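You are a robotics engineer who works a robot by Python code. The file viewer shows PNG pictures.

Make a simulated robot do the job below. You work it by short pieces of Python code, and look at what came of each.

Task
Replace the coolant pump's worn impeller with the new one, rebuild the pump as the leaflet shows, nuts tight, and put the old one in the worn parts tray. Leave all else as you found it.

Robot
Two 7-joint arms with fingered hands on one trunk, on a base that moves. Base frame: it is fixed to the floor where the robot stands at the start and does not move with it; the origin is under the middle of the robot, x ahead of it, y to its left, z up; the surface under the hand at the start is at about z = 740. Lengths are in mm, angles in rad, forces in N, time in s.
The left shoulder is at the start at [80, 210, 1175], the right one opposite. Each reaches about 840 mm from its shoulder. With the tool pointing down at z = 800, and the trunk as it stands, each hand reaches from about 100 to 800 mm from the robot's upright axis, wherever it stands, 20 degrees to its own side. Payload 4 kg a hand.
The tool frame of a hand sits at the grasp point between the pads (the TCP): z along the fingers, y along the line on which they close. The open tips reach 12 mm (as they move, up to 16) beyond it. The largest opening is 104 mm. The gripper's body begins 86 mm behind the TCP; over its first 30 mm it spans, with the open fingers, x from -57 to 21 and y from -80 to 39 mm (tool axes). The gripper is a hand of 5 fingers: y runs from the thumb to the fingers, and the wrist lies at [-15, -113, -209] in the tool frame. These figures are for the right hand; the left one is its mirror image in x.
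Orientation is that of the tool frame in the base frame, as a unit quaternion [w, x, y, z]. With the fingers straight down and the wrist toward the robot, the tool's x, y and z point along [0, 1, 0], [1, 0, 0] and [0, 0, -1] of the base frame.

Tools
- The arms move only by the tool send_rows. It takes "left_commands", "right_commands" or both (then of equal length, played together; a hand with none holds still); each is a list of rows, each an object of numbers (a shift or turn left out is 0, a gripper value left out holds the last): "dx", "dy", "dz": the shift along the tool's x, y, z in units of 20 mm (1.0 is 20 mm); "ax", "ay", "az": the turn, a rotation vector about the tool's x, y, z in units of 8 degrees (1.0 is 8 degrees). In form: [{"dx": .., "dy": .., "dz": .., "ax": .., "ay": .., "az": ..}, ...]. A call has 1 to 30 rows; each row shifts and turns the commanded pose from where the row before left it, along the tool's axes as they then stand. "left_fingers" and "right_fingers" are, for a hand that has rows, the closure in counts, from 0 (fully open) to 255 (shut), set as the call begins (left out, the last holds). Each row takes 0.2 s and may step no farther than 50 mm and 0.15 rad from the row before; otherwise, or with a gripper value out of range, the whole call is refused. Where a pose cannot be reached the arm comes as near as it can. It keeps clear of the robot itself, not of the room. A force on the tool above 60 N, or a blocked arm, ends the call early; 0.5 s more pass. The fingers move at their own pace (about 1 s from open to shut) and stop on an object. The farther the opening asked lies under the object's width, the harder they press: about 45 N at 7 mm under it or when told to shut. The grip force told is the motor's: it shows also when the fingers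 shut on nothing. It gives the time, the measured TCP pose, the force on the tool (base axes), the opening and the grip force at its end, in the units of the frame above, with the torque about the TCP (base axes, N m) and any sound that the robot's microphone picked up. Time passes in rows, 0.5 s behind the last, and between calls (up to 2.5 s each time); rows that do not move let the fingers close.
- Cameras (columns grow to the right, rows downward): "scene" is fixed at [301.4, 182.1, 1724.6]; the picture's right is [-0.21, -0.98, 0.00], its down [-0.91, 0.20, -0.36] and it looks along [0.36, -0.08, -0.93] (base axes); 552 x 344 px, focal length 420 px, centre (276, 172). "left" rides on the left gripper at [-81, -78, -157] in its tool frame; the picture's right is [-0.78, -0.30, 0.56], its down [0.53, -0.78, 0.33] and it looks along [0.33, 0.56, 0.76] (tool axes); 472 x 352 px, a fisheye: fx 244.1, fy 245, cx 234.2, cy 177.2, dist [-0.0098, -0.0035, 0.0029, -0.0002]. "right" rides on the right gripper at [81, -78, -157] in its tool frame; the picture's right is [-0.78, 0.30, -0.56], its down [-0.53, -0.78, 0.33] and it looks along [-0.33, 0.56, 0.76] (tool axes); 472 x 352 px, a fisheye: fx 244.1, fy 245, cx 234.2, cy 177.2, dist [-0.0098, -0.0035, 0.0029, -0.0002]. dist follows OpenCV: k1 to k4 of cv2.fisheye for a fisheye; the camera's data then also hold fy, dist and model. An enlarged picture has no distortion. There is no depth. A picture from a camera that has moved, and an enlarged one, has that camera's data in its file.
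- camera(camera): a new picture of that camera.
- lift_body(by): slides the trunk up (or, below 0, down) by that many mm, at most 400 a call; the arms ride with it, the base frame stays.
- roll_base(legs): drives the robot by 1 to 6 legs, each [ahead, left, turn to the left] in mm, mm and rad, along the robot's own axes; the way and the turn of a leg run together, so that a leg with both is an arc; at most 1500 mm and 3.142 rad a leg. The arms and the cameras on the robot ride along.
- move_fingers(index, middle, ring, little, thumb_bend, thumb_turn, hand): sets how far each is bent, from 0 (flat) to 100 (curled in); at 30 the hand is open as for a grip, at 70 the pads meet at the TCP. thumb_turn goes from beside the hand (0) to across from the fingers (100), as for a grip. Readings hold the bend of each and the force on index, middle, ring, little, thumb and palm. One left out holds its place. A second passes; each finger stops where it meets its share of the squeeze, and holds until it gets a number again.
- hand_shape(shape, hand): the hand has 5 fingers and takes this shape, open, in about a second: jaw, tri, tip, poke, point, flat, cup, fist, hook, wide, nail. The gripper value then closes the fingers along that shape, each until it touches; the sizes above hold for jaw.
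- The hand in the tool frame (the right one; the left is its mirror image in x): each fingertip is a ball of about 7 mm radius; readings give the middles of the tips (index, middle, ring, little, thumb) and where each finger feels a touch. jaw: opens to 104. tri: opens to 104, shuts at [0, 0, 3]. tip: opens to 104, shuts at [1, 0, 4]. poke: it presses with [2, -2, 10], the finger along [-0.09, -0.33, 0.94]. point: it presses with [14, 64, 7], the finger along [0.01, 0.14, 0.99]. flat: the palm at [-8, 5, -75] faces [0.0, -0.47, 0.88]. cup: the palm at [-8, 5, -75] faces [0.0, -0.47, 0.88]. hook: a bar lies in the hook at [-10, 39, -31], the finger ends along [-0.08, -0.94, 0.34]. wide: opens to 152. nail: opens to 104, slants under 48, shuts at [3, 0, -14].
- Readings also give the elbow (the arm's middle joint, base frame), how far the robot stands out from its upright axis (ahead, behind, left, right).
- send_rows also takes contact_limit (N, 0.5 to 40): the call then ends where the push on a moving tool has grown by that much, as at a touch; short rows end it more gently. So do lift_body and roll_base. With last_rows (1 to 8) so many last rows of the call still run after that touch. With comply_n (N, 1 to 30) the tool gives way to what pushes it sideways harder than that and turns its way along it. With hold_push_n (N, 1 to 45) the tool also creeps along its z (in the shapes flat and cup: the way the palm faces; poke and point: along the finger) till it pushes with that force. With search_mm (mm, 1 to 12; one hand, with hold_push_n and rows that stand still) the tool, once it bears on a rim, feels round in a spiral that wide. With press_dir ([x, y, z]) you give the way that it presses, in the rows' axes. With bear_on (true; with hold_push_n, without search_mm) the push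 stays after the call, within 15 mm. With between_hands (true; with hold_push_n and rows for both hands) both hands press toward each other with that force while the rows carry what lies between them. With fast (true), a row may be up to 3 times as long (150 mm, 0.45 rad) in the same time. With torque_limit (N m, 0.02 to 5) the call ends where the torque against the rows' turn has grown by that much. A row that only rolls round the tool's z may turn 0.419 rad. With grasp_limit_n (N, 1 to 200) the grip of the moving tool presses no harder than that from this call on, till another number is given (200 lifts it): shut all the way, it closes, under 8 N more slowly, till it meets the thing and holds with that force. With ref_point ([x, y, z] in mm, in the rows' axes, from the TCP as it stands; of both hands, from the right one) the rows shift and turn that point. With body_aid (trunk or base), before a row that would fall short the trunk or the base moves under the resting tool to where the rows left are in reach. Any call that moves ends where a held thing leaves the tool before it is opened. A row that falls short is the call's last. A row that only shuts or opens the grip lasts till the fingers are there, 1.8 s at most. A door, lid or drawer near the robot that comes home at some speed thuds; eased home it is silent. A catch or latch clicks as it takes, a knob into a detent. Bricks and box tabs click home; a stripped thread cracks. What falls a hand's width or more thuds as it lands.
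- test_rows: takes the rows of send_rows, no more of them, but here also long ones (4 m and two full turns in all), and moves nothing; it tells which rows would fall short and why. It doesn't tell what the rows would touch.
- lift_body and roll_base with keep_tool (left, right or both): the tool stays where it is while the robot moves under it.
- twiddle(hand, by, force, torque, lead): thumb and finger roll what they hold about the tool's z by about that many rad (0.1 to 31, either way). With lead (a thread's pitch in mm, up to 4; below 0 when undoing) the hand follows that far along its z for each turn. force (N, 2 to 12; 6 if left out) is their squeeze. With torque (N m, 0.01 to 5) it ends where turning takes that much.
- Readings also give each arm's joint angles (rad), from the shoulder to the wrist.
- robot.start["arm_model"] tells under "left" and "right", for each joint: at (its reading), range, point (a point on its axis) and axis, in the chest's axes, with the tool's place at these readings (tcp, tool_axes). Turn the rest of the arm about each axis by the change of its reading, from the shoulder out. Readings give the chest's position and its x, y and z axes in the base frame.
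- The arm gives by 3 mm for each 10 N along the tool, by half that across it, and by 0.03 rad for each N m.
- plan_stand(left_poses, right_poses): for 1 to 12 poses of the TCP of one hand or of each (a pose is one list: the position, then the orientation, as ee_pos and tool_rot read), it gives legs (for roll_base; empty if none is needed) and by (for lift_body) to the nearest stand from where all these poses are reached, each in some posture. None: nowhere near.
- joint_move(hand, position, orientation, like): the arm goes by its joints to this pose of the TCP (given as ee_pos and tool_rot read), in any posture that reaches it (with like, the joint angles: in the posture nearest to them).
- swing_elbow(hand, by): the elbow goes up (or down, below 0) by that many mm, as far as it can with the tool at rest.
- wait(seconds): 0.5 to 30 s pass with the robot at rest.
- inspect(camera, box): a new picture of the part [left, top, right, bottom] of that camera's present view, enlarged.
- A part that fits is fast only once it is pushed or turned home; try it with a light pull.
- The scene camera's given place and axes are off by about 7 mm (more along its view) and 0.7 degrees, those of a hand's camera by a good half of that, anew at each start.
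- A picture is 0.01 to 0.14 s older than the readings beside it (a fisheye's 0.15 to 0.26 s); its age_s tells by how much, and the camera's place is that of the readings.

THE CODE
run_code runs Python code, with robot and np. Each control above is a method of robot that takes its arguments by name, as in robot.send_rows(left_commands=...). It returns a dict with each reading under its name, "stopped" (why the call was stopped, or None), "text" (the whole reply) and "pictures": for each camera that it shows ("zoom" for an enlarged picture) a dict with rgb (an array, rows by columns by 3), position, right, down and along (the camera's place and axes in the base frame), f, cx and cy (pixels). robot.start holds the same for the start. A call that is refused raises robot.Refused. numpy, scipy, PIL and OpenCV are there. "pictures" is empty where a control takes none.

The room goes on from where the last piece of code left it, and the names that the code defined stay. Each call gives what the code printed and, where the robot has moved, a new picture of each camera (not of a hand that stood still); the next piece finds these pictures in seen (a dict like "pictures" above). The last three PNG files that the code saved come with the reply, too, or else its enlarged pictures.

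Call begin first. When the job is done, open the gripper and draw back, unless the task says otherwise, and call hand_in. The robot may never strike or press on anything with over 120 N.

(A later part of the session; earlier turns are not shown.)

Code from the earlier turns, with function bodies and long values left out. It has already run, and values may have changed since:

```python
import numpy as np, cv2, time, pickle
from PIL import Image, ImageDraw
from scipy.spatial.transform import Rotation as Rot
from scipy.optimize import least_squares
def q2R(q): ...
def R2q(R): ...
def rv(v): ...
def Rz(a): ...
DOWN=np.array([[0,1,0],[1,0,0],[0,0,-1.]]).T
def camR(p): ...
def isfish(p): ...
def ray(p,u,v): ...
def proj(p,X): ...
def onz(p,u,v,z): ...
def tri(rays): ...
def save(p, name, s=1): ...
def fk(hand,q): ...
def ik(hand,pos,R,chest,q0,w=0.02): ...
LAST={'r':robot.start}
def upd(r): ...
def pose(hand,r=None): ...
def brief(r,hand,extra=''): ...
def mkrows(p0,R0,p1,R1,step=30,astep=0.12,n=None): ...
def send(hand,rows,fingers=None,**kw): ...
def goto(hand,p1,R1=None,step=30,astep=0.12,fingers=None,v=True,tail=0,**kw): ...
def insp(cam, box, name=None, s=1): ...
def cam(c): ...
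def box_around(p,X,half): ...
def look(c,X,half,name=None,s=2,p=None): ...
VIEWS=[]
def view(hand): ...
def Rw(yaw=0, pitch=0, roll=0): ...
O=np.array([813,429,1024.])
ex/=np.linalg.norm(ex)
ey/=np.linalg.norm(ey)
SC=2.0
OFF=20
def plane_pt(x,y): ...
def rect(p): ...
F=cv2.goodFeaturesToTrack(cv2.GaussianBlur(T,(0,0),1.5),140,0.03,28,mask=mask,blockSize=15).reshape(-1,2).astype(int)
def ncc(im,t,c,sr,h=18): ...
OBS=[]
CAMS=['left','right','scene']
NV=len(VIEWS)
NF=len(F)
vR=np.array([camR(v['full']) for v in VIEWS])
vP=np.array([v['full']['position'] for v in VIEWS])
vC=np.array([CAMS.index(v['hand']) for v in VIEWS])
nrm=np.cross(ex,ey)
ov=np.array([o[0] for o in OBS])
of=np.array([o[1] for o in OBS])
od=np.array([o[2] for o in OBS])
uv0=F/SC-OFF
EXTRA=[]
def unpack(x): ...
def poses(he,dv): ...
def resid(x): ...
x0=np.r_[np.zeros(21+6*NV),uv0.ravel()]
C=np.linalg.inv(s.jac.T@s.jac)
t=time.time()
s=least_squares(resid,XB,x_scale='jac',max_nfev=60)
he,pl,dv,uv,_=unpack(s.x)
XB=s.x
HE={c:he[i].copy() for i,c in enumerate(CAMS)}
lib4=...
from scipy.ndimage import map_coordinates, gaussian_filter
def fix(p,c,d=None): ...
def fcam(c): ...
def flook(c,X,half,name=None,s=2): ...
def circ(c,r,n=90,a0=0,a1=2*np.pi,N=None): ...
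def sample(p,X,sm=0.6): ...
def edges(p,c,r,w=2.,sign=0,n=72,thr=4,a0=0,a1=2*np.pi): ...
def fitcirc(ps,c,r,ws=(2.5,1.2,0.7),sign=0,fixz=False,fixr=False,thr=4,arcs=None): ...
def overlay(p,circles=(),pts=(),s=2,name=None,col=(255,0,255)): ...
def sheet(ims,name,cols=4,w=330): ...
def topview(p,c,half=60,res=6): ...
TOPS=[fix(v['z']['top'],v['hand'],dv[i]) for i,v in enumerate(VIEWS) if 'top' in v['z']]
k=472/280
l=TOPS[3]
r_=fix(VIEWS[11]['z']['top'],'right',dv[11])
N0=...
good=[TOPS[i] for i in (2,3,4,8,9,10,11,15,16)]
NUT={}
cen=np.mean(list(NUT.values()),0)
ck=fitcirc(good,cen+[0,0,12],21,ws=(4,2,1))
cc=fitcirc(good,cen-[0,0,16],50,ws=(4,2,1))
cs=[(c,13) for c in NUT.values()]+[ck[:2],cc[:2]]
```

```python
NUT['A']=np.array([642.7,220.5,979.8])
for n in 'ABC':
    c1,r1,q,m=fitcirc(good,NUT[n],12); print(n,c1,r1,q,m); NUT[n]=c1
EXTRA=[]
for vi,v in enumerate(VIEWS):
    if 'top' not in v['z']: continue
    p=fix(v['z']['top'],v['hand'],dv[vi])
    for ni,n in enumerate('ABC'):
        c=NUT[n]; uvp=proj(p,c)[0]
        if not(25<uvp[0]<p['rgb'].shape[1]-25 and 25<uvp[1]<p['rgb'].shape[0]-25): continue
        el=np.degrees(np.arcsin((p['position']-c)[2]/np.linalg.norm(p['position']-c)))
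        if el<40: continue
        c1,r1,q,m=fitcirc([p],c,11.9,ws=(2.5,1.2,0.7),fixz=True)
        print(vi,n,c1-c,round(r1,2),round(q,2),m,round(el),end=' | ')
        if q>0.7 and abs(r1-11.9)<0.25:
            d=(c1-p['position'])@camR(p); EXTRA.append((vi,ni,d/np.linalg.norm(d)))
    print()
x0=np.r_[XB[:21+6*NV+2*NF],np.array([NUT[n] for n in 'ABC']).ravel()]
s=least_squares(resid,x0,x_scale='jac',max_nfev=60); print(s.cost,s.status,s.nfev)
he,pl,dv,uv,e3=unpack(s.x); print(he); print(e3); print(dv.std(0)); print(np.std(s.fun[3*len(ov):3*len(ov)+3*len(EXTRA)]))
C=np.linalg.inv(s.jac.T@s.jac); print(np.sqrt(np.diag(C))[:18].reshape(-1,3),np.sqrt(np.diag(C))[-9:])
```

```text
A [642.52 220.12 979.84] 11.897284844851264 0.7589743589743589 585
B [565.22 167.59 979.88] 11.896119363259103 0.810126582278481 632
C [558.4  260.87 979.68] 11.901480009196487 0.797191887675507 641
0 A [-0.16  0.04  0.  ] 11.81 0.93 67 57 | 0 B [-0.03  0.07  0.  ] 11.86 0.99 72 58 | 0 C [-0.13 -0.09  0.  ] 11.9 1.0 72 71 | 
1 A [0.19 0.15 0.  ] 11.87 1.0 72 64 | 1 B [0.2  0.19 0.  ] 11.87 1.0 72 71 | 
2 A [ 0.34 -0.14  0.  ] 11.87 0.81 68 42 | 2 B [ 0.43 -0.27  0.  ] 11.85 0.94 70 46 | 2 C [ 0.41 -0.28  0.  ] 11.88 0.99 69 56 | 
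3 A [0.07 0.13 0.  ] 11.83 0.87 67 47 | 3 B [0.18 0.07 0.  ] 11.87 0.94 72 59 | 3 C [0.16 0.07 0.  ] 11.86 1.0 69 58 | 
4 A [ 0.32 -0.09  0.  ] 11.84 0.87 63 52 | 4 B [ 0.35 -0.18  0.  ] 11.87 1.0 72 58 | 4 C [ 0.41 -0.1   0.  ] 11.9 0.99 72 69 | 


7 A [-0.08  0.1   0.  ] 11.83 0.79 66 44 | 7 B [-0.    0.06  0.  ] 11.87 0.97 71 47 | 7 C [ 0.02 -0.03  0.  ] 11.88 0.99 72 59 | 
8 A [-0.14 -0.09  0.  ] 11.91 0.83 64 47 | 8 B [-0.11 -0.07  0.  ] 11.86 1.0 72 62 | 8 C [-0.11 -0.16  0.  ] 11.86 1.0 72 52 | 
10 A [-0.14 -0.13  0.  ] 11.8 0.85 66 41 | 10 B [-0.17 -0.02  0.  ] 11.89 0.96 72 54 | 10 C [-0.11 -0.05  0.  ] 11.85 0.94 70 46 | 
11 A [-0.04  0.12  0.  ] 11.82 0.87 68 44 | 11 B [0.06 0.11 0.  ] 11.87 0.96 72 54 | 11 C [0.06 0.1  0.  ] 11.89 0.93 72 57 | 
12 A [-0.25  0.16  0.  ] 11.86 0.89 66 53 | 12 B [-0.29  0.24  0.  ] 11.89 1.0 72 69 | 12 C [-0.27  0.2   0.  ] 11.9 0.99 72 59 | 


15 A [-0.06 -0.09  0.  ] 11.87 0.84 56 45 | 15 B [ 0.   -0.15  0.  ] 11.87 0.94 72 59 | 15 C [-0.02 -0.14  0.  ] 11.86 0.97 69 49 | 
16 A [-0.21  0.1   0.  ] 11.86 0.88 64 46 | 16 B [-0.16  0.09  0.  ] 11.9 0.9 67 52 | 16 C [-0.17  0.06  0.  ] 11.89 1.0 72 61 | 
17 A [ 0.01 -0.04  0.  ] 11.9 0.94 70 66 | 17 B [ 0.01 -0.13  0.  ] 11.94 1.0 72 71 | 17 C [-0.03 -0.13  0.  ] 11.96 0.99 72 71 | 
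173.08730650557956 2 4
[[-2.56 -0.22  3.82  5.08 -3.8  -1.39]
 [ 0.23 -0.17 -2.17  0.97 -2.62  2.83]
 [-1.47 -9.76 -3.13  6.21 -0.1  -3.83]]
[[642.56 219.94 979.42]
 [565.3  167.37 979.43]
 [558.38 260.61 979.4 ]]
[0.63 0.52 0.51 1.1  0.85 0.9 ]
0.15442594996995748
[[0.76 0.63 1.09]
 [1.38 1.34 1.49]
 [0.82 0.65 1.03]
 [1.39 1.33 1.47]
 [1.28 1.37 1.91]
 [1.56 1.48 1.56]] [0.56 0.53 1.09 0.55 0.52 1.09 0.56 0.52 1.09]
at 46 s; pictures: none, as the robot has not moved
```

```python
HE={c:he[i].copy() for i,c in enumerate(CAMS)}
NUT={n:e3[i].copy() for i,n in enumerate('ABC')}; CEN=e3.mean(0)
pickle.dump((HE,NUT),open('cal.pkl','wb'))
r=upd(robot.swing_elbow(hand='right',by=-120)); print(r['right_elbow'],r['right_joint angles'])
goto('left',[540,380,1020],DOWN)
goto('right',[500,110,1020],Rw(60,25,0))
print(LAST['r']['right_elbow'],LAST['r']['right_joint angles'])
for c in (60,120,150,170,190,210,255,165):
    r=send('left',[dict(dx=0)]*2,c); print(c,r['left_width'],r['left_fingertips'],r['left_bend'])
flook('right',[540,380,1060],110,'a.png'); flook('left',[540,380,1030],70,'b.png');
```

```text
[324.3, 26.3, 967.8] [-0.798, 0.855, 0.887, 2.231, -0.51, -1.855, -0.578]
 t=48.8 left p=[ 539.1  379.7 1018.4] rot=[ 0.08 -0.57  0.16] F=[-0.5  0.  -0.2] T=[ 0.   -0.01 -0.01] w=104.2 g=0.1 ff=[0.0, 0.1, 0.1, 0.1, 0.0, 0.1] stop=None 
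 t=51.1 right p=[ 503.5  111.5 1018.8] rot=[ 13.09 -22.84  59.18] F=[ 0.6 -0.6  0.1] T=[ 0.   -0.03 -0.02] w=103.7 g=0.1 ff=[0.0, 0.0, 0.0, 0.1, 0.1, 0.0] stop=None 
[241.2, 36.8, 942.0] [-1.171, 0.705, 1.023, 2.162, 0.271, -1.855, -0.831]
60 78.5 [[0.3, 46.0, 4.6], [8.9, -3.7, -47.4], [25.1, -7.0, -55.2], [36.2, -7.7, -62.7], [0.1, -46.5, 3.7]] [39.0, 93.0, 95.0, 96.0, 39.0, 99.0]
120 54.3 [[-0.3, 34.3, 3.8], [8.9, -3.7, -47.4], [25.1, -7.0, -55.2], [36.7, -7.8, -60.0], [-1.0, -35.9, 2.6]] [49.0, 93.0, 95.0, 96.0, 48.0, 100.0]
150 41.4 [[-0.2, 27.9, 4.7], [8.9, -3.7, -47.4], [25.1, -7.0, -55.2], [36.9, -7.8, -62.5], [0.8, -29.1, 4.0]] [53.0, 93.0, 95.0, 96.0, 55.0, 100.0]
170 32.5 [[-0.7, 23.9, 4.0], [8.9, -3.7, -47.4], [25.1, -7.0, -55.2], [36.2, -8.1, -62.3], [-0.3, -23.0, 3.3]] [57.0, 93.0, 95.0, 96.0, 58.0, 100.0]
190 25.7 [[0.0, 20.2, 3.7], [8.9, -3.7, -47.4], [25.1, -7.0, -55.2], [37.0, -7.9, -62.9], [0.8, -21.3, 3.0]] [59.0, 93.0, 95.0, 96.0, 62.0, 100.0]
210 13.8 [[-0.8, 11.9, 3.2], [9.5, -4.4, -48.2], [25.3, -6.5, -56.2], [37.0, -7.9, -62.9], [0.3, -11.8, 1.4]] [66.0, 93.0, 95.0, 96.0, 64.0, 100.0]
255 0.2 [[-6.5, -17.1, -6.8], [8.4, -1.8, -53.0], [25.4, -7.6, -60.1], [35.6, -7.0, -66.1], [4.9, 12.9, -6.9]] [78.0, 96.0, 98.0, 99.0, 81.0, 100.0]
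165 35.8 [[-0.3, 24.8, 4.0], [9.1, -4.0, -47.1], [24.7, -7.2, -54.9], [36.8, -9.5, -61.2], [0.0, -26.3, 3.7]] [55.0, 93.0, 95.0, 96.0, 55.0, 100.0]
at 60 s; pictures: scene, right, left, a.png, b.png
```

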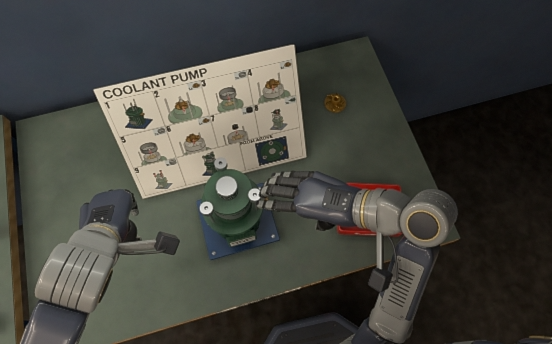

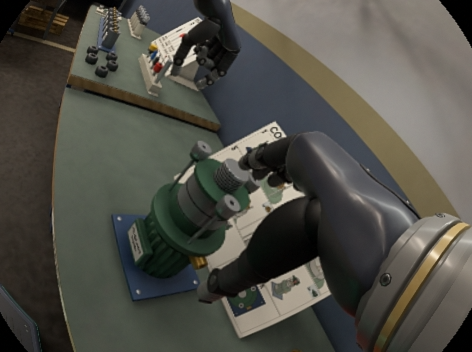

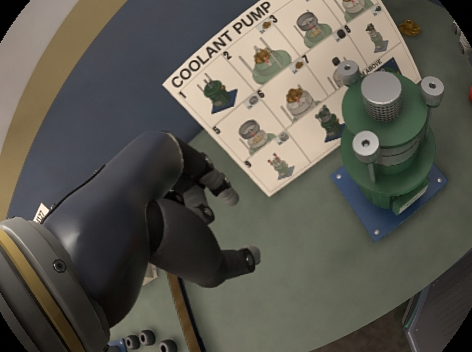

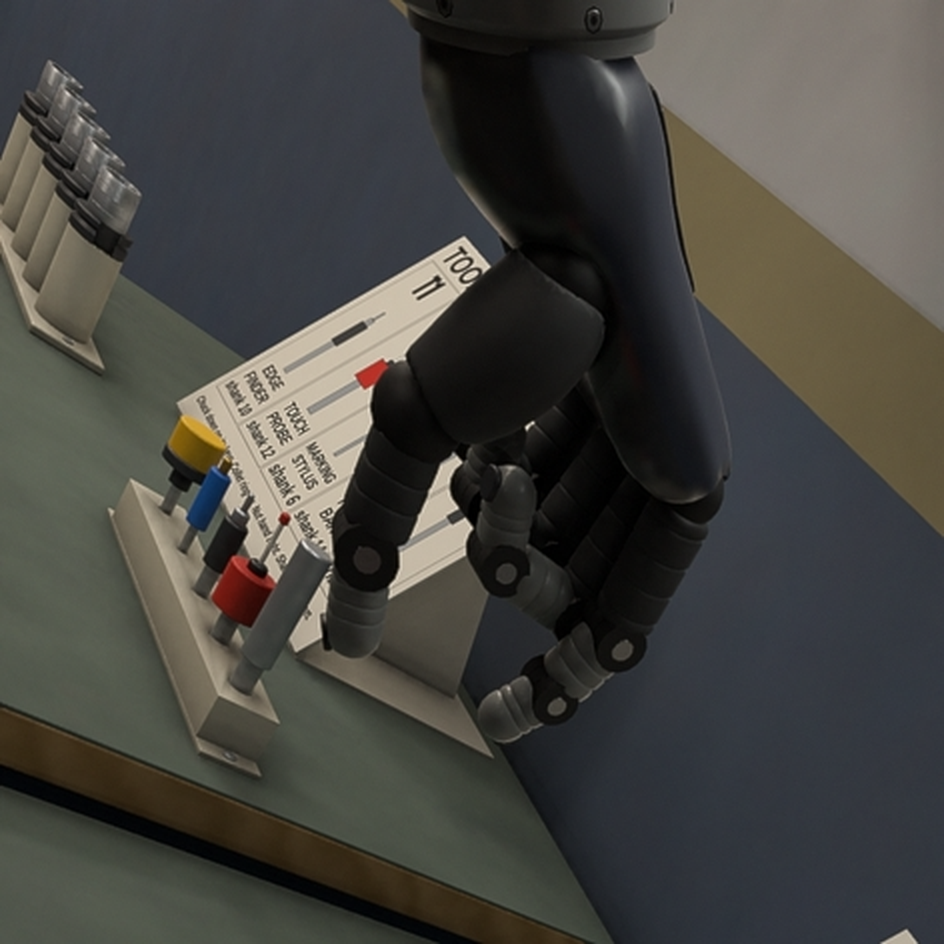

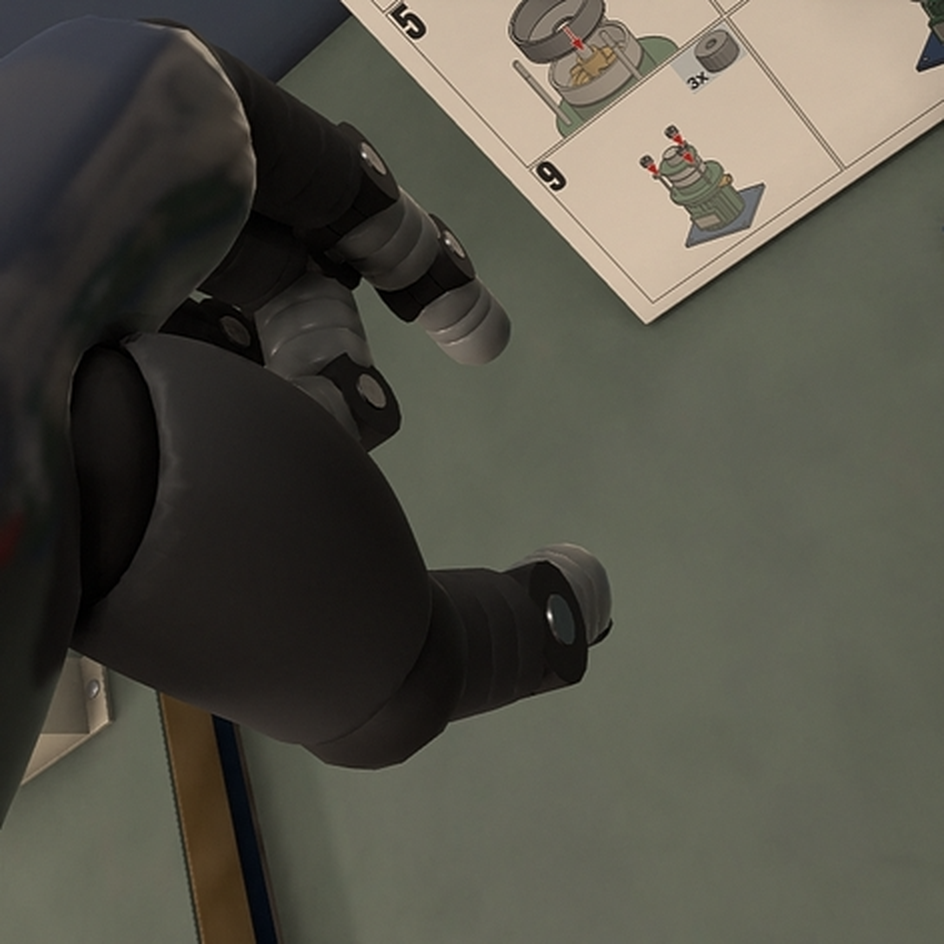

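```python
p=flook('right',[540,380,1060],110)
P,R=pose('left')
def tool_on_x(p,u,v,x,hand='left'):
    P,R=pose(hand); o,d=ray(p,u,v); o=R.T@(o-P); d=R.T@d; return o+d*(x-o[0])/d[0]
for n,(u,v,x) in dict(idx_tip=(505,715,0),idx_low=(500,742,0),idx_dip=(555,705,-7),idx_pip=(621,648,-9),idx_out=(645,665,0),mid_dip=(505,572,2),mid_low=(545,628,10),th_tip=(355,632,0),th_low=(352,657,0),th_ip=(366,560,-9),thenar=(480,440,0)).items(): print(n,tool_on_x(p,u/2,v/2,x))
goto('right',[520,20,1020],Rw(40,15,0),v=False)
goto('right',[580,-20,930],Rw(35,12,0))
r=upd(robot.lift_body(by=70,keep_tool='both')); brief(r,'left'); brief(r,'right'); print(r['chest position'],r['left_joint angles'],r['right_joint angles'])
```

```text
idx_tip [ 0.   25.58  0.57]
idx_low [ 0.   29.25  8.6 ]
idx_dip [ -7.    33.15 -11.78]
idx_pip [ -9.    38.96 -36.4 ]
idx_out [  0.    54.85 -34.15]
mid_dip [  2.     2.52 -33.56]
mid_low [ 10.    26.36 -24.77]
th_tip [  0.   -25.42   1.17]
th_low [  0.   -22.66   7.69]
th_ip [ -9.   -36.18 -19.41]
thenar [  0.   -22.8  -57.49]
 t=63.0 right p=[580.5 -16.9 929.8] rot=[  3.87 -11.46  34.78] F=[-0.2 -0.8  0.1] T=[-0.02 -0.02 -0.01] w=103.7 g=0.1 ff=[0.1, 0.0, 0.0, 0.1, 0.1, 0.0] stop=None 
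 t=64.7 left p=[ 539.3  379.5 1018. ] rot=[-0.16 -0.49  0.16] F=[-0.6 -0.3 -0.5] T=[0.   0.   0.03] w=36.4 g=0.1 ff=[0.0, 0.1, 0.0, 0.0, 0.1, 0.0] stop=None 
 t=64.7 right p=[581.  -17.5 929.1] rot=[  3.79 -11.54  34.78] F=[0.  0.5 0. ] T=[0.04 0.01 0.01] w=103.7 g=0.1 ff=[0.1, 0.0, 0.0, 0.0, 0.1, 0.0] stop=None 
[107.0, 70.6, 1242.8] [1.484, 1.241, -1.44, 2.1, 0.998, -1.286, 0.565] [-1.133, 0.417, 1.286, 1.934, 0.22, -1.454, -0.822]
at 65 s; pictures: scene, right, 171_zoom.png
```

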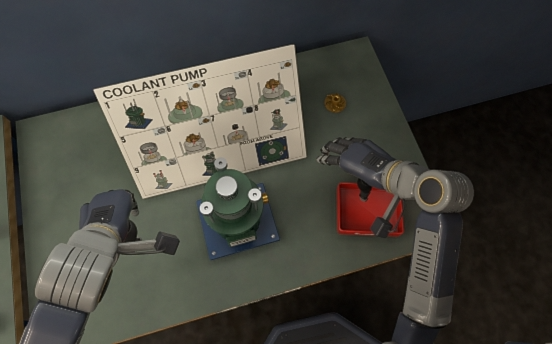

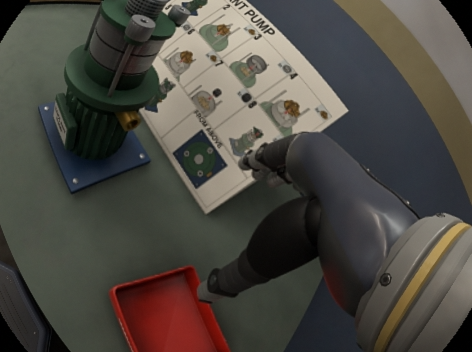

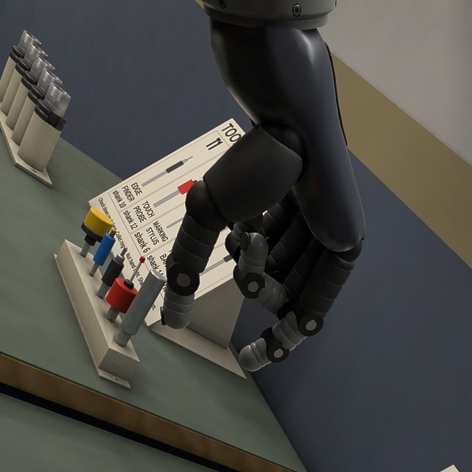

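```python
CAMT={'right':(np.array([81,-78,-157.]),np.array([[-0.78,0.30,-0.56],[-0.53,-0.78,0.33],[-0.33,0.56,0.76]]).T),'left':(np.array([-81,-78,-157.]),np.array([[-0.78,-0.30,0.56],[0.53,-0.78,0.33],[0.33,0.56,0.76]]).T)}
def viewpose(hand,X,R,uv,dist):
    c,Rc=CAMT[hand]; x,y=(uv[0]-234.2)/244.1,(uv[1]-177.2)/245; th=np.hypot(x,y); d=np.r_[np.sin(th)*np.array([x,y])/th,np.cos(th)]
    dw=R@Rc@d; C=np.array(X)-dist*dw
    return C-R@c, C
Robs=Rw(50,35,0); Pobs,C=viewpose('right',[589,216,970],Robs,(130,130),330); print(Pobs,C)
p0,R0=pose('right'); print(robot.test_rows(right_commands=mkrows(p0,R0,Pobs,Robs))['text'])
goto('right',Pobs,Robs); print(LAST['r']['right_joint angles'],LAST['r']['right_elbow'])
goto('left',NUT['C']+[0,0,40],DOWN)
flook('right',NUT['C']+[0,0,10],70,'a.png'); flook('left',NUT['C']+[0,0,20],55,'b.png');
```

```text
[ 587.94   24.61 1016.54] [ 426.93  -41.25 1100.41]
every row is in reach
right fingertips at the last pose, as now bent (base frame): [[615.0, 67.0, 1049.0], [629.0, 57.0, 1049.0], [640.0, 44.0, 1052.0], [644.0, 25.0, 1066.0], [557.0, -11.0, 983.0]]
 t=65.8 right p=[ 588.3   25.5 1018.1] rot=[ 14.86 -32.86  48.56] F=[ 0.7 -0.3  0. ] T=[0.01 0.   0.01] w=103.7 g=0.0 ff=[0.0, 0.0, 0.1, 0.0, 0.1, 0.0] stop=None 
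[-1.019, 0.473, 1.29, 1.957, 0.684, -1.534, -1.07] [235.5, -17.4, 972.5]
 t=67.4 left p=[ 559.3  263.2 1018.7] rot=[0.   0.16 0.08] F=[-0.4  0.  -1.1] T=[ 0.02 -0.01 -0.01] w=36.4 g=0.0 ff=[0.1, 0.0, 0.0, 0.1, 0.0, 0.1] stop=None
at 67 s; pictures: scene, right, left, a.png, b.png
```

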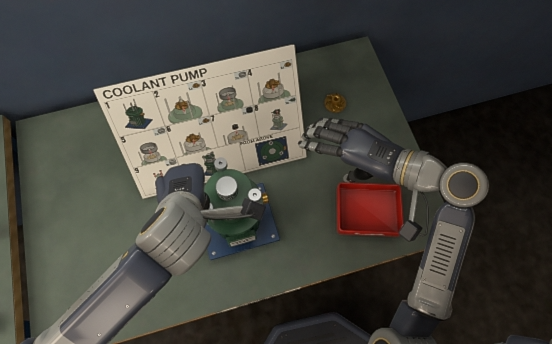

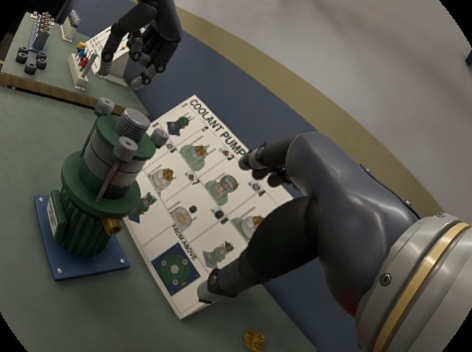

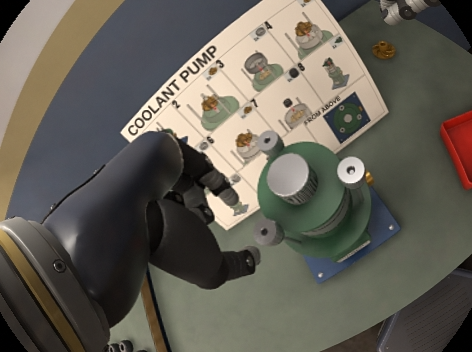

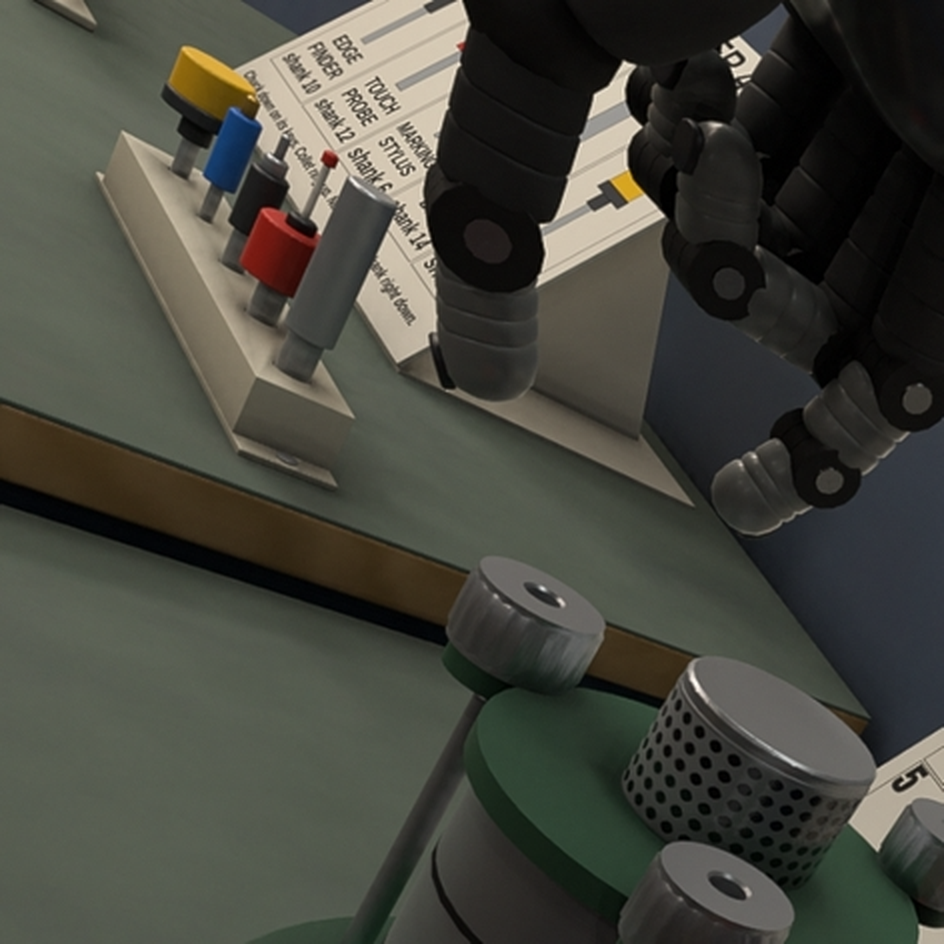

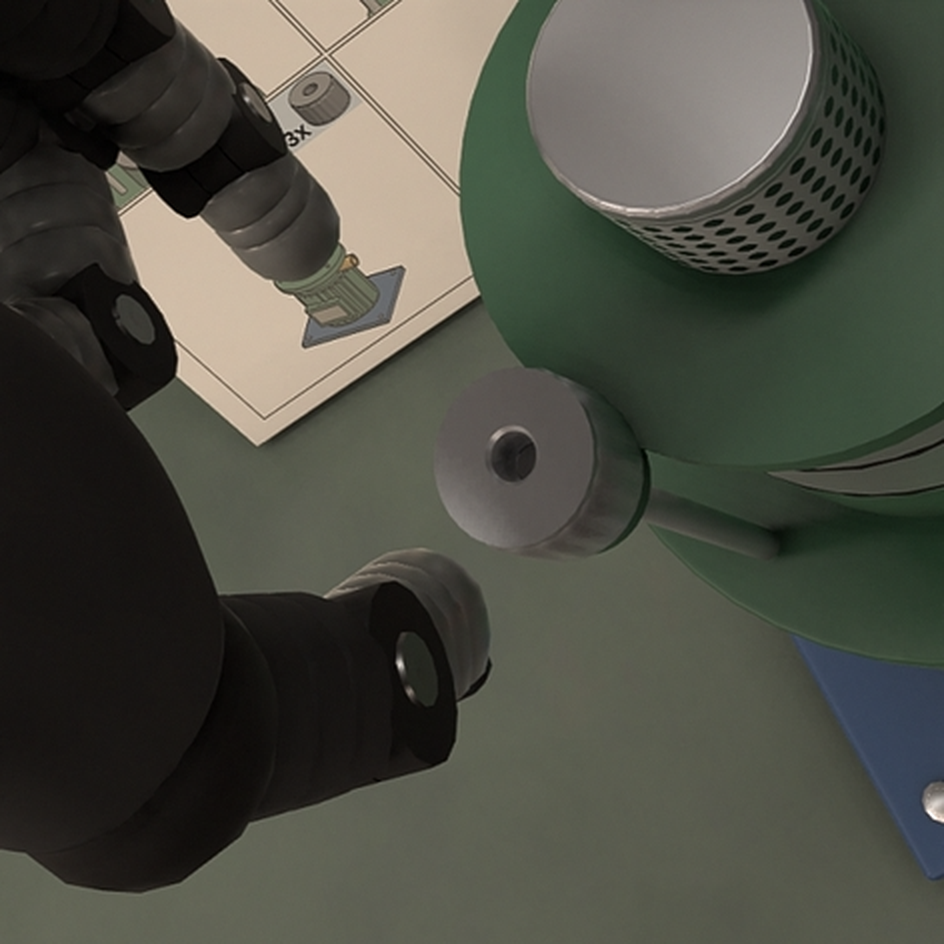

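```python
MOUNT={}
for h in ('left','right'):
    vs=[v for v in VIEWS if v['hand']==h]
    t=np.array([v['pose'][1].T@(v['full']['position']-v['pose'][0]) for v in vs]); Rm=Rot.from_matrix([v['pose'][1].T@camR(v['full']) for v in vs])
    print(h,t.mean(0),t.std(0),(Rm*Rm.mean().inv()).as_rotvec().std(0)*1e3)
    tt=np.clip(t.mean(0),CAMT[h][0]-0.5,CAMT[h][0]+0.5); Rc=Rm.mean().as_matrix()
    MOUNT[h]=(tt+Rc@HE[h][:3], Rc@rv(HE[h][3:]*1e-3))
def tcp_from(p):
    t,Rc=MOUNT[p['cam']]; R=camR(p)@Rc.T; return p['position']-R@t, R
def intool(p,X):
    P,R=tcp_from(p); return R.T@(np.array(X)-P)
def shift(hand,d,n=None,step=10,fingers=None,v=True,tail=0,rot=None,**kw):
    p0,R0=pose(hand); R1=R0 if rot is None else rv(rot)@R0
    rows=mkrows(p0,R0,p0+np.array(d,float),R1,step,0.12,n)+[dict(dx=0)]*tail
    r=send(hand,rows,fingers,**kw)
    if v: brief(r,hand)
    return r
p=flook('left',NUT['C'],28)
c,r1,q,m=fitcirc([p],NUT['C'],11.87,fixr=True); print(c,q,m,intool(p,c)); print(tcp_from(p)[0])
c,r1,q,m=fitcirc([p],NUT['C'],11.87,fixz=True); print(c,r1,q,m,intool(p,c))
overlay(p,[(c,r1)],name='a.png')
```

```text
left [ -81.61  -78.75 -156.92] [0.57 1.01 0.82] [1.4  1.25 1.47]
right [  82.11  -77.88 -157.89] [0.93 1.02 0.91] [1.96 1.23 1.34]
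[558.8  261.19 980.44] 0.9142857142857143 70 [-1.34 -0.49 39.95]
[ 559.25  262.56 1020.39]
[559.19 261.6  979.4 ] 11.932558610618909 0.9285714285714286 70 [-0.93 -0.1  40.98]
at 67 s; pictures: a.png
```

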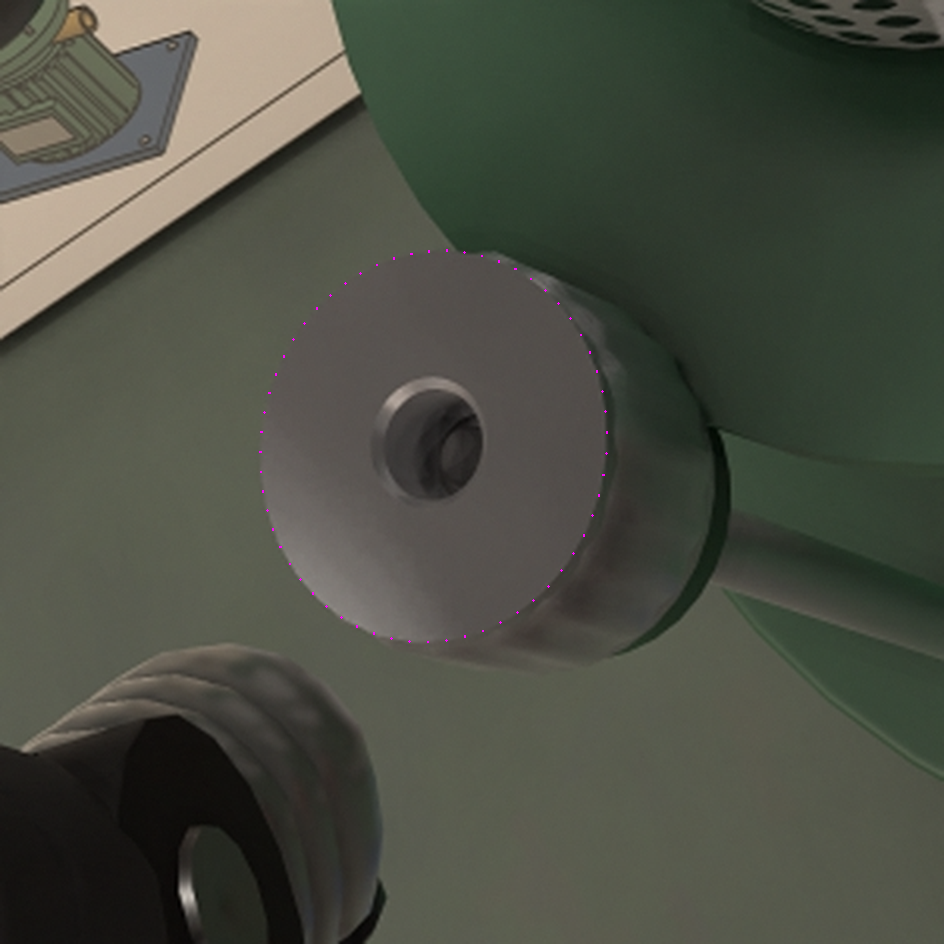

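```python
def tshift(hand,d,n=None,step=10,fingers=None,v=True,tail=0,az=0,**kw):
    d=np.array(d,float); n=n or max(1,int(np.ceil(np.linalg.norm(d)/step)))
    rows=[dict(dx=float(d[0]/n/20),dy=float(d[1]/n/20),dz=float(d[2]/n/20),az=float(az/n/8)) for i in range(n)]+[dict(dx=0)]*tail
    r=send(hand,rows,fingers,**kw)
    if v: brief(r,hand)
    return r
def grip(hand,c,limit=None,n=2,v=True,**kw):
    if limit is not None: kw['grasp_limit_n']=limit
    r=send(hand,[dict(dx=0)]*n,c,**kw)
    if v: brief(r,hand,'grip'); print('   tips',r[hand+'_fingertips'])
    return r
def meas(hand,X,rad,half=None,name=None,mode='r',ws=(2.5,1.2,0.7),sign=0,arcs=None,thr=4):
    p=flook(hand,X,half or rad*2.3)
    c,r1,q,m=fitcirc([p],X,rad,ws=ws,fixr=mode=='r',fixz=mode=='z',sign=sign,arcs=arcs,thr=thr)
    if name: overlay(p,[(c,r1)],name=name)
    t=intool(p,c) if hand!='scene' else None
    print(f'meas {hand}: c={c} r={r1:.2f} q={q:.2f} n={m} tool={t}')
    return c,t,p
tshift('left',[-1.1,-0.3,43.3],contact_limit=5)
c,t,p=meas('left',NUT['C'],11.87)
r=grip('left',255,limit=20); print(r['text'])
c,t,p=meas('left',NUT['C'],11.87,half=40,name='b.png')
flook('right',NUT['C'],50,'a.png');
```

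```text
t=69.6 left p=[558.5 259.6 975.5] rot=[-0.16  0.16  0.08] F=[ 0.3 -0.6  0.8] T=[-0.03 -0.04  0.03] w=36.4 g=0.0 ff=[0.0, 0.0, 0.1, 0.1, 0.0, 0.0] stop=None 
meas left: c=[557.73 259.18 980.95] r=11.87 q=0.87 n=71 tool=[-0.44  0.46 -4.23]
grip t=71.1 left p=[558.8 259.4 975.3] rot=[-0.16  0.16  0.  ] F=[ 1.  -0.7 -0.7] T=[ 0.01 -0.01 -0.04] w=20.4 g=19.9 ff=[17.3, 0.0, 0.0, 0.0, 16.3, 0.0] stop=None 
   tips [[-0.4, 14.7, 2.7], [8.7, -3.6, -51.1], [25.1, -6.3, -59.8], [35.5, -6.7, -64.9], [0.1, -16.6, 2.4]]
time_s: 71.1
left_ee_pos: [558.8, 259.4, 975.3]
left_tool_rot: [0.0, 0.707, 0.707, -0.002]
left_wrist_force: [1.0, -0.7, -0.7]
left_mean force: [0.17, -0.04, 0.31]
left_torque: [0.01, -0.01, -0.04]
left_width: 20.4
left_grip_force: 19.9
left_shape: tip
left_bend: [64.0, 95.0, 97.0, 99.0, 62.0, 100.0]
left_finger forces: [17.3, 0.0, 0.0, 0.0, 16.3, 0.0]
left_fingertips: [[-0.4, 14.7, 2.7], [8.7, -3.6, -51.1], [25.1, -6.3, -59.8], [35.5, -6.7, -64.9], [0.1, -16.6, 2.4]]
left_touch: [[1.4, 12.6, 3.2], -, -, -, [-1.2, -11.7, 1.7]]
left_joint angles: [1.07, 1.157, -1.595, 2.094, 0.658, -1.391, 0.993]
left_elbow: [296.2, 531.0, 1125.3]
right_ee_pos: [589.8, 25.0, 1017.9]
right_tool_rot: [0.105, 0.325, 0.897, 0.28]
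right_wrist_force: [-0.2, -0.2, -0.4]
right_mean force: [0.19, -0.23, 0.07]
right_torque: [-0.02, 0.01, -0.02]
right_width: 103.7
right_grip_force: 0.1
right_shape: jaw
right_bend: [30.0, 30.0, 30.0, 30.0, 30.0, 97.0]
right_finger forces: [0.0, 0.0, 0.1, 0.1, 0.1, 0.0]
right_fingertips: [[5.9, 58.2, 2.7], [-10.1, 58.9, 4.1], [-27.9, 59.0, 0.0], [-43.2, 56.9, -19.2], [0.3, -60.0, 2.0]]
right_joint angles: [-1.018, 0.475, 1.29, 1.957, 0.682, -1.534, -1.068]
right_elbow: [235.3, -19.3, 975.4]
left joints allow a turn about the tool's z of: [3.84, -1.92]
trunk travel left (down, up): [-619.0, 221.0]
robot x, y, heading: [102.9, 69.0, -0.003]
stands out: [552.0, 270.0, 534.0, 298.0]
chest position: [106.6, 70.3, 1243.5]
chest axes: [[1.0, -0.0001, -0.0023], [0.0001, 1.0, -0.0009], [0.0023, 0.0009, 1.0]]
meas left: c=[557.42 260.01 980.93] r=11.87 q=0.87 n=67 tool=[ 0.52 -0.06 -4.37]
at 71 s; pictures: scene, left, b.png, a.png
```

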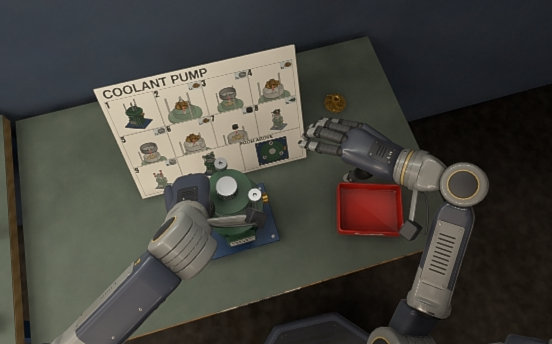

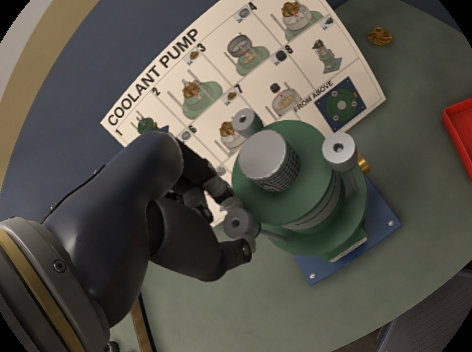

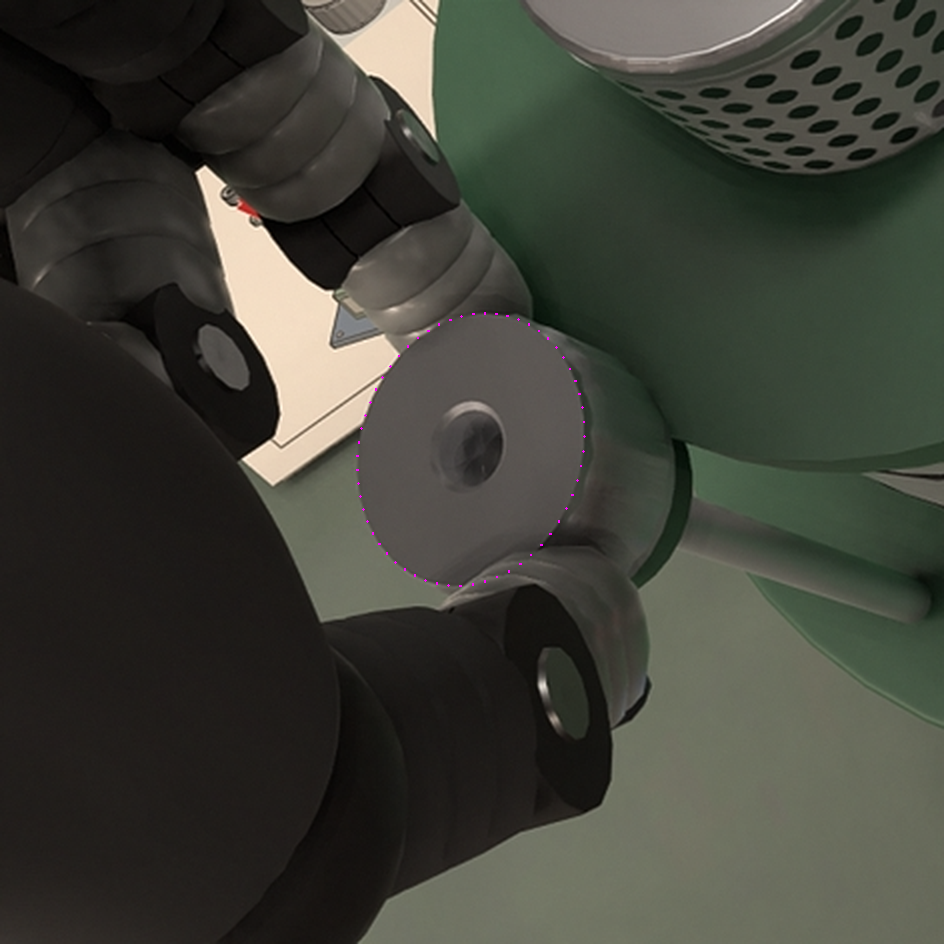

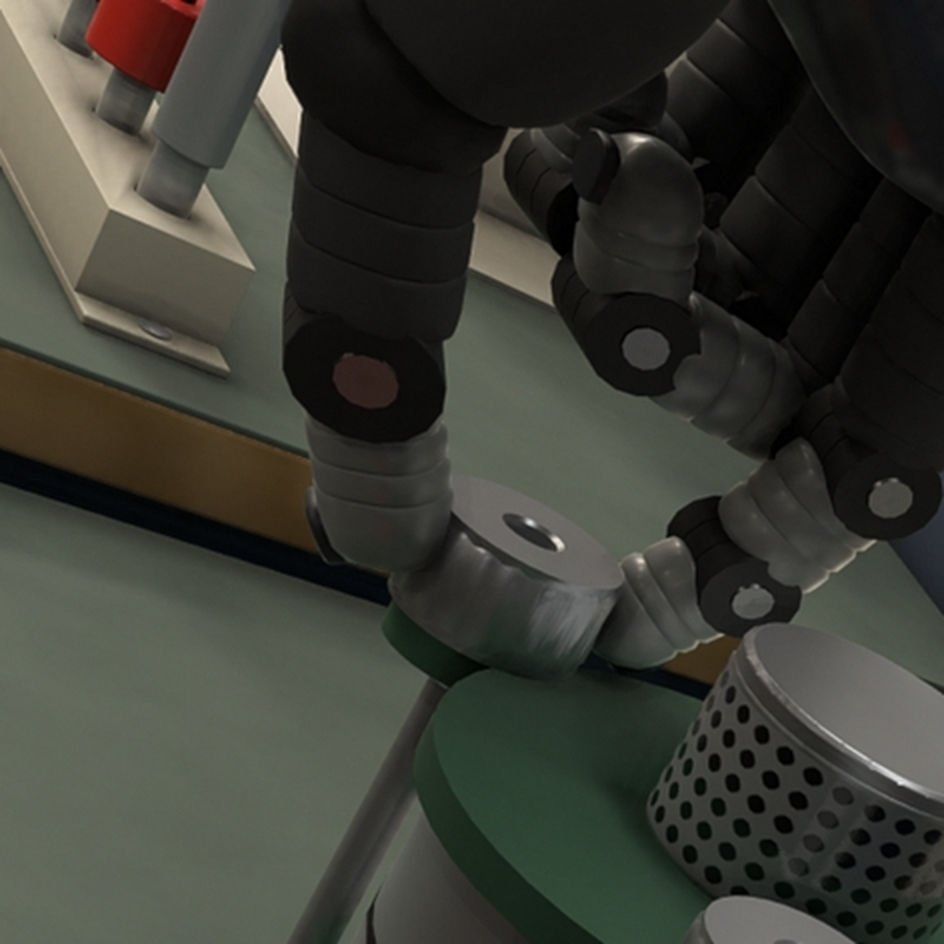

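```python
r=grip('left',255,limit=30)
for i in range(12):
    r=tshift('left',[0,0,0],n=1,az=-1.5,tail=0,v=False)
    print(i,np.round(np.degrees(Rot.from_matrix(pose('left')[1]@DOWN.T).as_rotvec()[2]),1),r['left_torque'],r['left_wrist_force'],r['left_width'],r['left_fingertips'][0],r['left_fingertips'][4],r['stopped'],[l for l in r['text'].split('\n') if 'sound' in l.lower() or 'heard' in l.lower()])
flook('right',NUT['C'],40,'a.png');
```

```text
grip t=72.5 left p=[558.4 259.9 975.5] rot=[-0.08  0.08  0.  ] F=[-2.  -1.4  1. ] T=[ 0.03  0.   -0.04] w=16.6 g=30.0 ff=[25.4, 0.0, 0.0, 0.0, 27.1, 0.0] stop=None 
   tips [[-0.4, 14.7, 2.7], [8.8, -2.2, -57.9], [25.5, -4.5, -65.8], [36.8, -5.6, -69.5], [0.3, -15.2, 2.5]]
0 1.3 [0.0, 0.0, -0.01] [-2.6, 0.1, 0.4] 16.6 [-0.4, 14.7, 2.7] [-0.2, -16.0, 3.1] None []
1 2.8 [-0.05, 0.01, -0.03] [-3.4, -1.1, 1.3] 16.6 [-0.4, 14.7, 2.7] [-0.2, -16.0, 3.1] None []
2 4.3 [0.01, 0.01, -0.04] [-3.9, 0.0, 0.1] 16.2 [-0.4, 14.7, 2.7] [-0.2, -16.0, 3.1] None []
3 5.8 [0.01, 0.0, -0.03] [-4.1, -0.3, 0.3] 16.2 [-0.4, 14.7, 2.7] [-0.2, -16.0, 3.1] None []
4 7.2 [0.0, 0.0, -0.03] [-2.8, 0.1, 0.7] 16.2 [-0.4, 14.7, 2.7] [-0.2, -16.0, 3.1] None []
5 8.8 [-0.02, -0.01, -0.01] [-3.8, 0.6, 0.4] 16.5 [-0.4, 14.7, 2.7] [0.0, -16.0, 2.5] None []
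6 10.4 [0.02, 0.0, -0.01] [-2.7, -0.4, -0.8] 16.3 [-0.4, 14.7, 2.7] [0.0, -16.0, 2.5] None []
7 11.8 [0.02, -0.01, 0.01] [-3.0, -0.3, 0.3] 16.3 [-0.4, 14.7, 2.7] [0.0, -16.0, 2.5] None []
8 13.2 [0.02, 0.0, -0.04] [-3.6, 0.1, 0.7] 16.3 [-0.4, 14.7, 2.7] [0.0, -16.0, 2.5] None []
9 14.7 [0.01, -0.05, -0.01] [-4.2, -0.6, 1.9] 16.2 [-0.4, 14.7, 2.7] [0.0, -16.0, 2.5] None []
10 16.3 [0.01, -0.04, -0.03] [-4.2, 0.2, 1.8] 16.2 [-0.4, 14.7, 2.7] [0.0, -16.0, 2.5] None []
11 17.8 [-0.04, -0.02, -0.03] [-2.7, 0.6, 0.8] 16.0 [-0.4, 14.7, 2.7] [0.0, -16.0, 2.5] None []
at 78 s; pictures: scene, left, a.png
```

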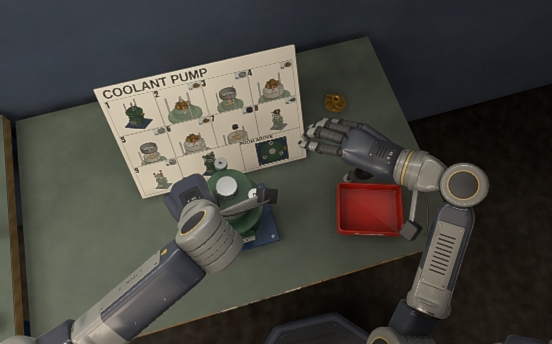

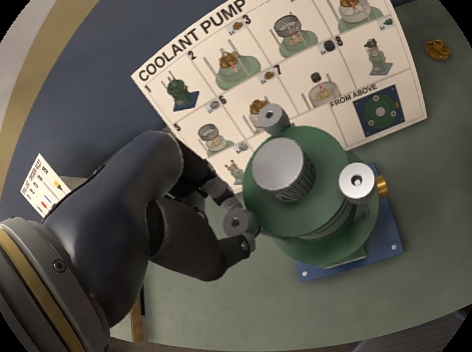

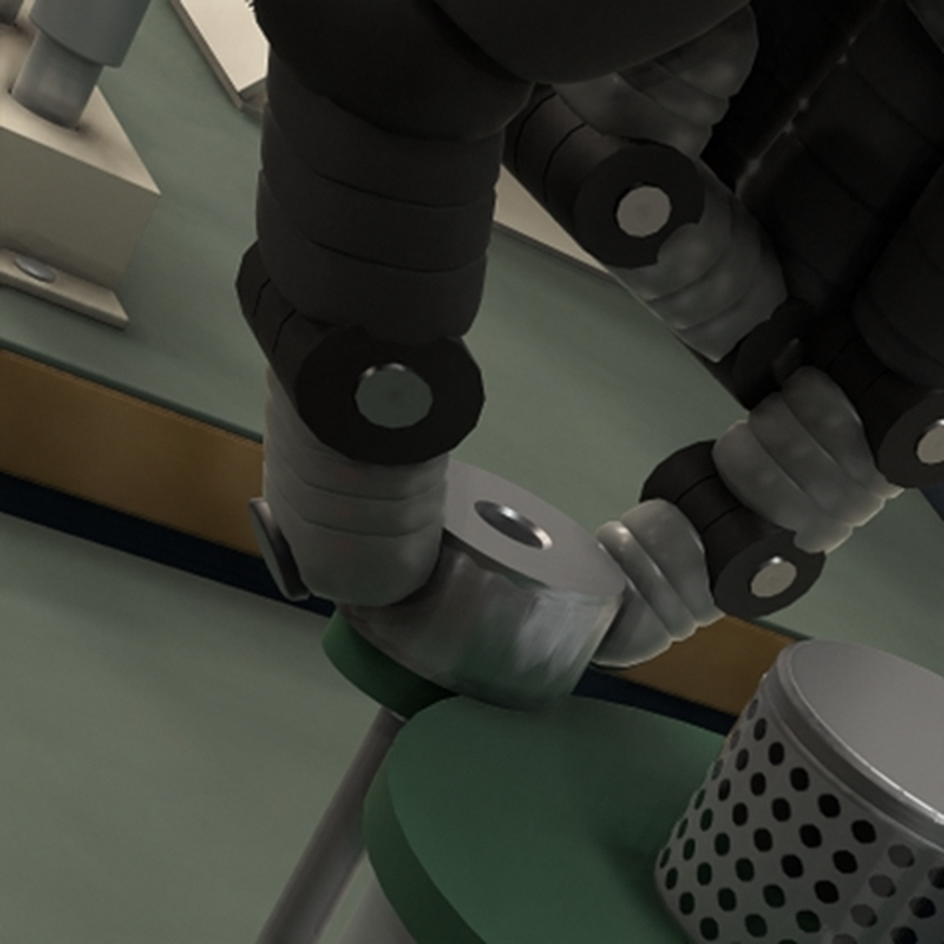

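```python
def nutz(X,rad=11.87,name=None,ws=(2.5,1.2,0.7)):
    p=flook('right',X,30); c,r1,q,m=fitcirc([p],X,rad,ws=ws,fixr=True)
    o=p['position']; d=c-o; k=((np.array(X[:2])-o[:2])@d[:2])/(d[:2]@d[:2]); Z=o+k*d
    if name: overlay(p,[(c,r1)],name=name)
    print('right view: top at',Z,'q',round(q,2)); return Z
grip('left',175,limit=10,v=False)
tshift('left',[0,0,0],n=3,az=18)
z0=nutz(NUT['C'])
r=upd(robot.twiddle(hand='left',by=-6.28,lead=-1.0,force=6)); print(r['text'][:900])
z1=nutz(NUT['C']+[0,0,1],name='a.png')
c,t,p=meas('left',NUT['C']+[0,0,1],11.87,half=40,name='b.png')
```

```text
t=80.3 left p=[560.1 260.3 975. ] rot=[0. 0. 0.] F=[-0.3 -0.3  0. ] T=[ 0.    0.   -0.03] w=33.7 g=0.1 ff=[0.1, 0.0, 0.1, 0.0, 0.0, 0.0] stop=None 
right view: top at [557.48 261.   978.62] q 0.99
time_s: 144.0
left_ee_pos: [558.6, 261.4, 977.1]
left_tool_rot: [-0.002, 0.551, 0.834, -0.007]
left_wrist_force: [-0.1, -0.3, 0.7]
left_mean force: [0.17, 0.2, 0.47]
left_torque: [-0.01, -0.03, -0.01]
left_width: 43.9
left_grip_force: 0.1
left_shape: tip
left_bend: [52.0, 93.0, 95.0, 96.0, 53.0, 100.0]
left_finger forces: [0.0, 0.1, 0.1, 0.0, 0.1, 0.0]
left_fingertips: [[-1.2, 29.2, 4.0], [7.9, -3.8, -46.8], [25.1, -6.4, -55.8], [37.4, -8.6, -62.8], [0.2, -30.9, 3.9]]
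left_joint angles: [0.829, 0.773, -1.304, 2.059, 0.248, -1.85, 1.075]
left_elbow: [307.8, 445.4, 1027.6]
right_ee_pos: [589.4, 24.9, 1018.1]
right_tool_rot: [0.105, 0.325, 0.897, 0.282]
right_wrist_force: [0.6, -0.8, 0.3]
right_mean force: [-0.02, 0.16, -0.15]
right_torque: [-0.01, -0.04, 0.01]
right_width: 103.7
right_grip_force: 0.1
right_shape: jaw
right_bend: [30.0, 30.0, 30.0, 30.0, 30.0, 97.0]
right_finger forces: [0.
right view: top at [557.65 260.92 979.19] q 0.9
meas left: c=[558.83 259.96 981.33] r=11.87 q=0.93 n=67 tool=[-0.42 -0.78 -2.66]
at 144 s; pictures: scene, left, a.png, b.png
```

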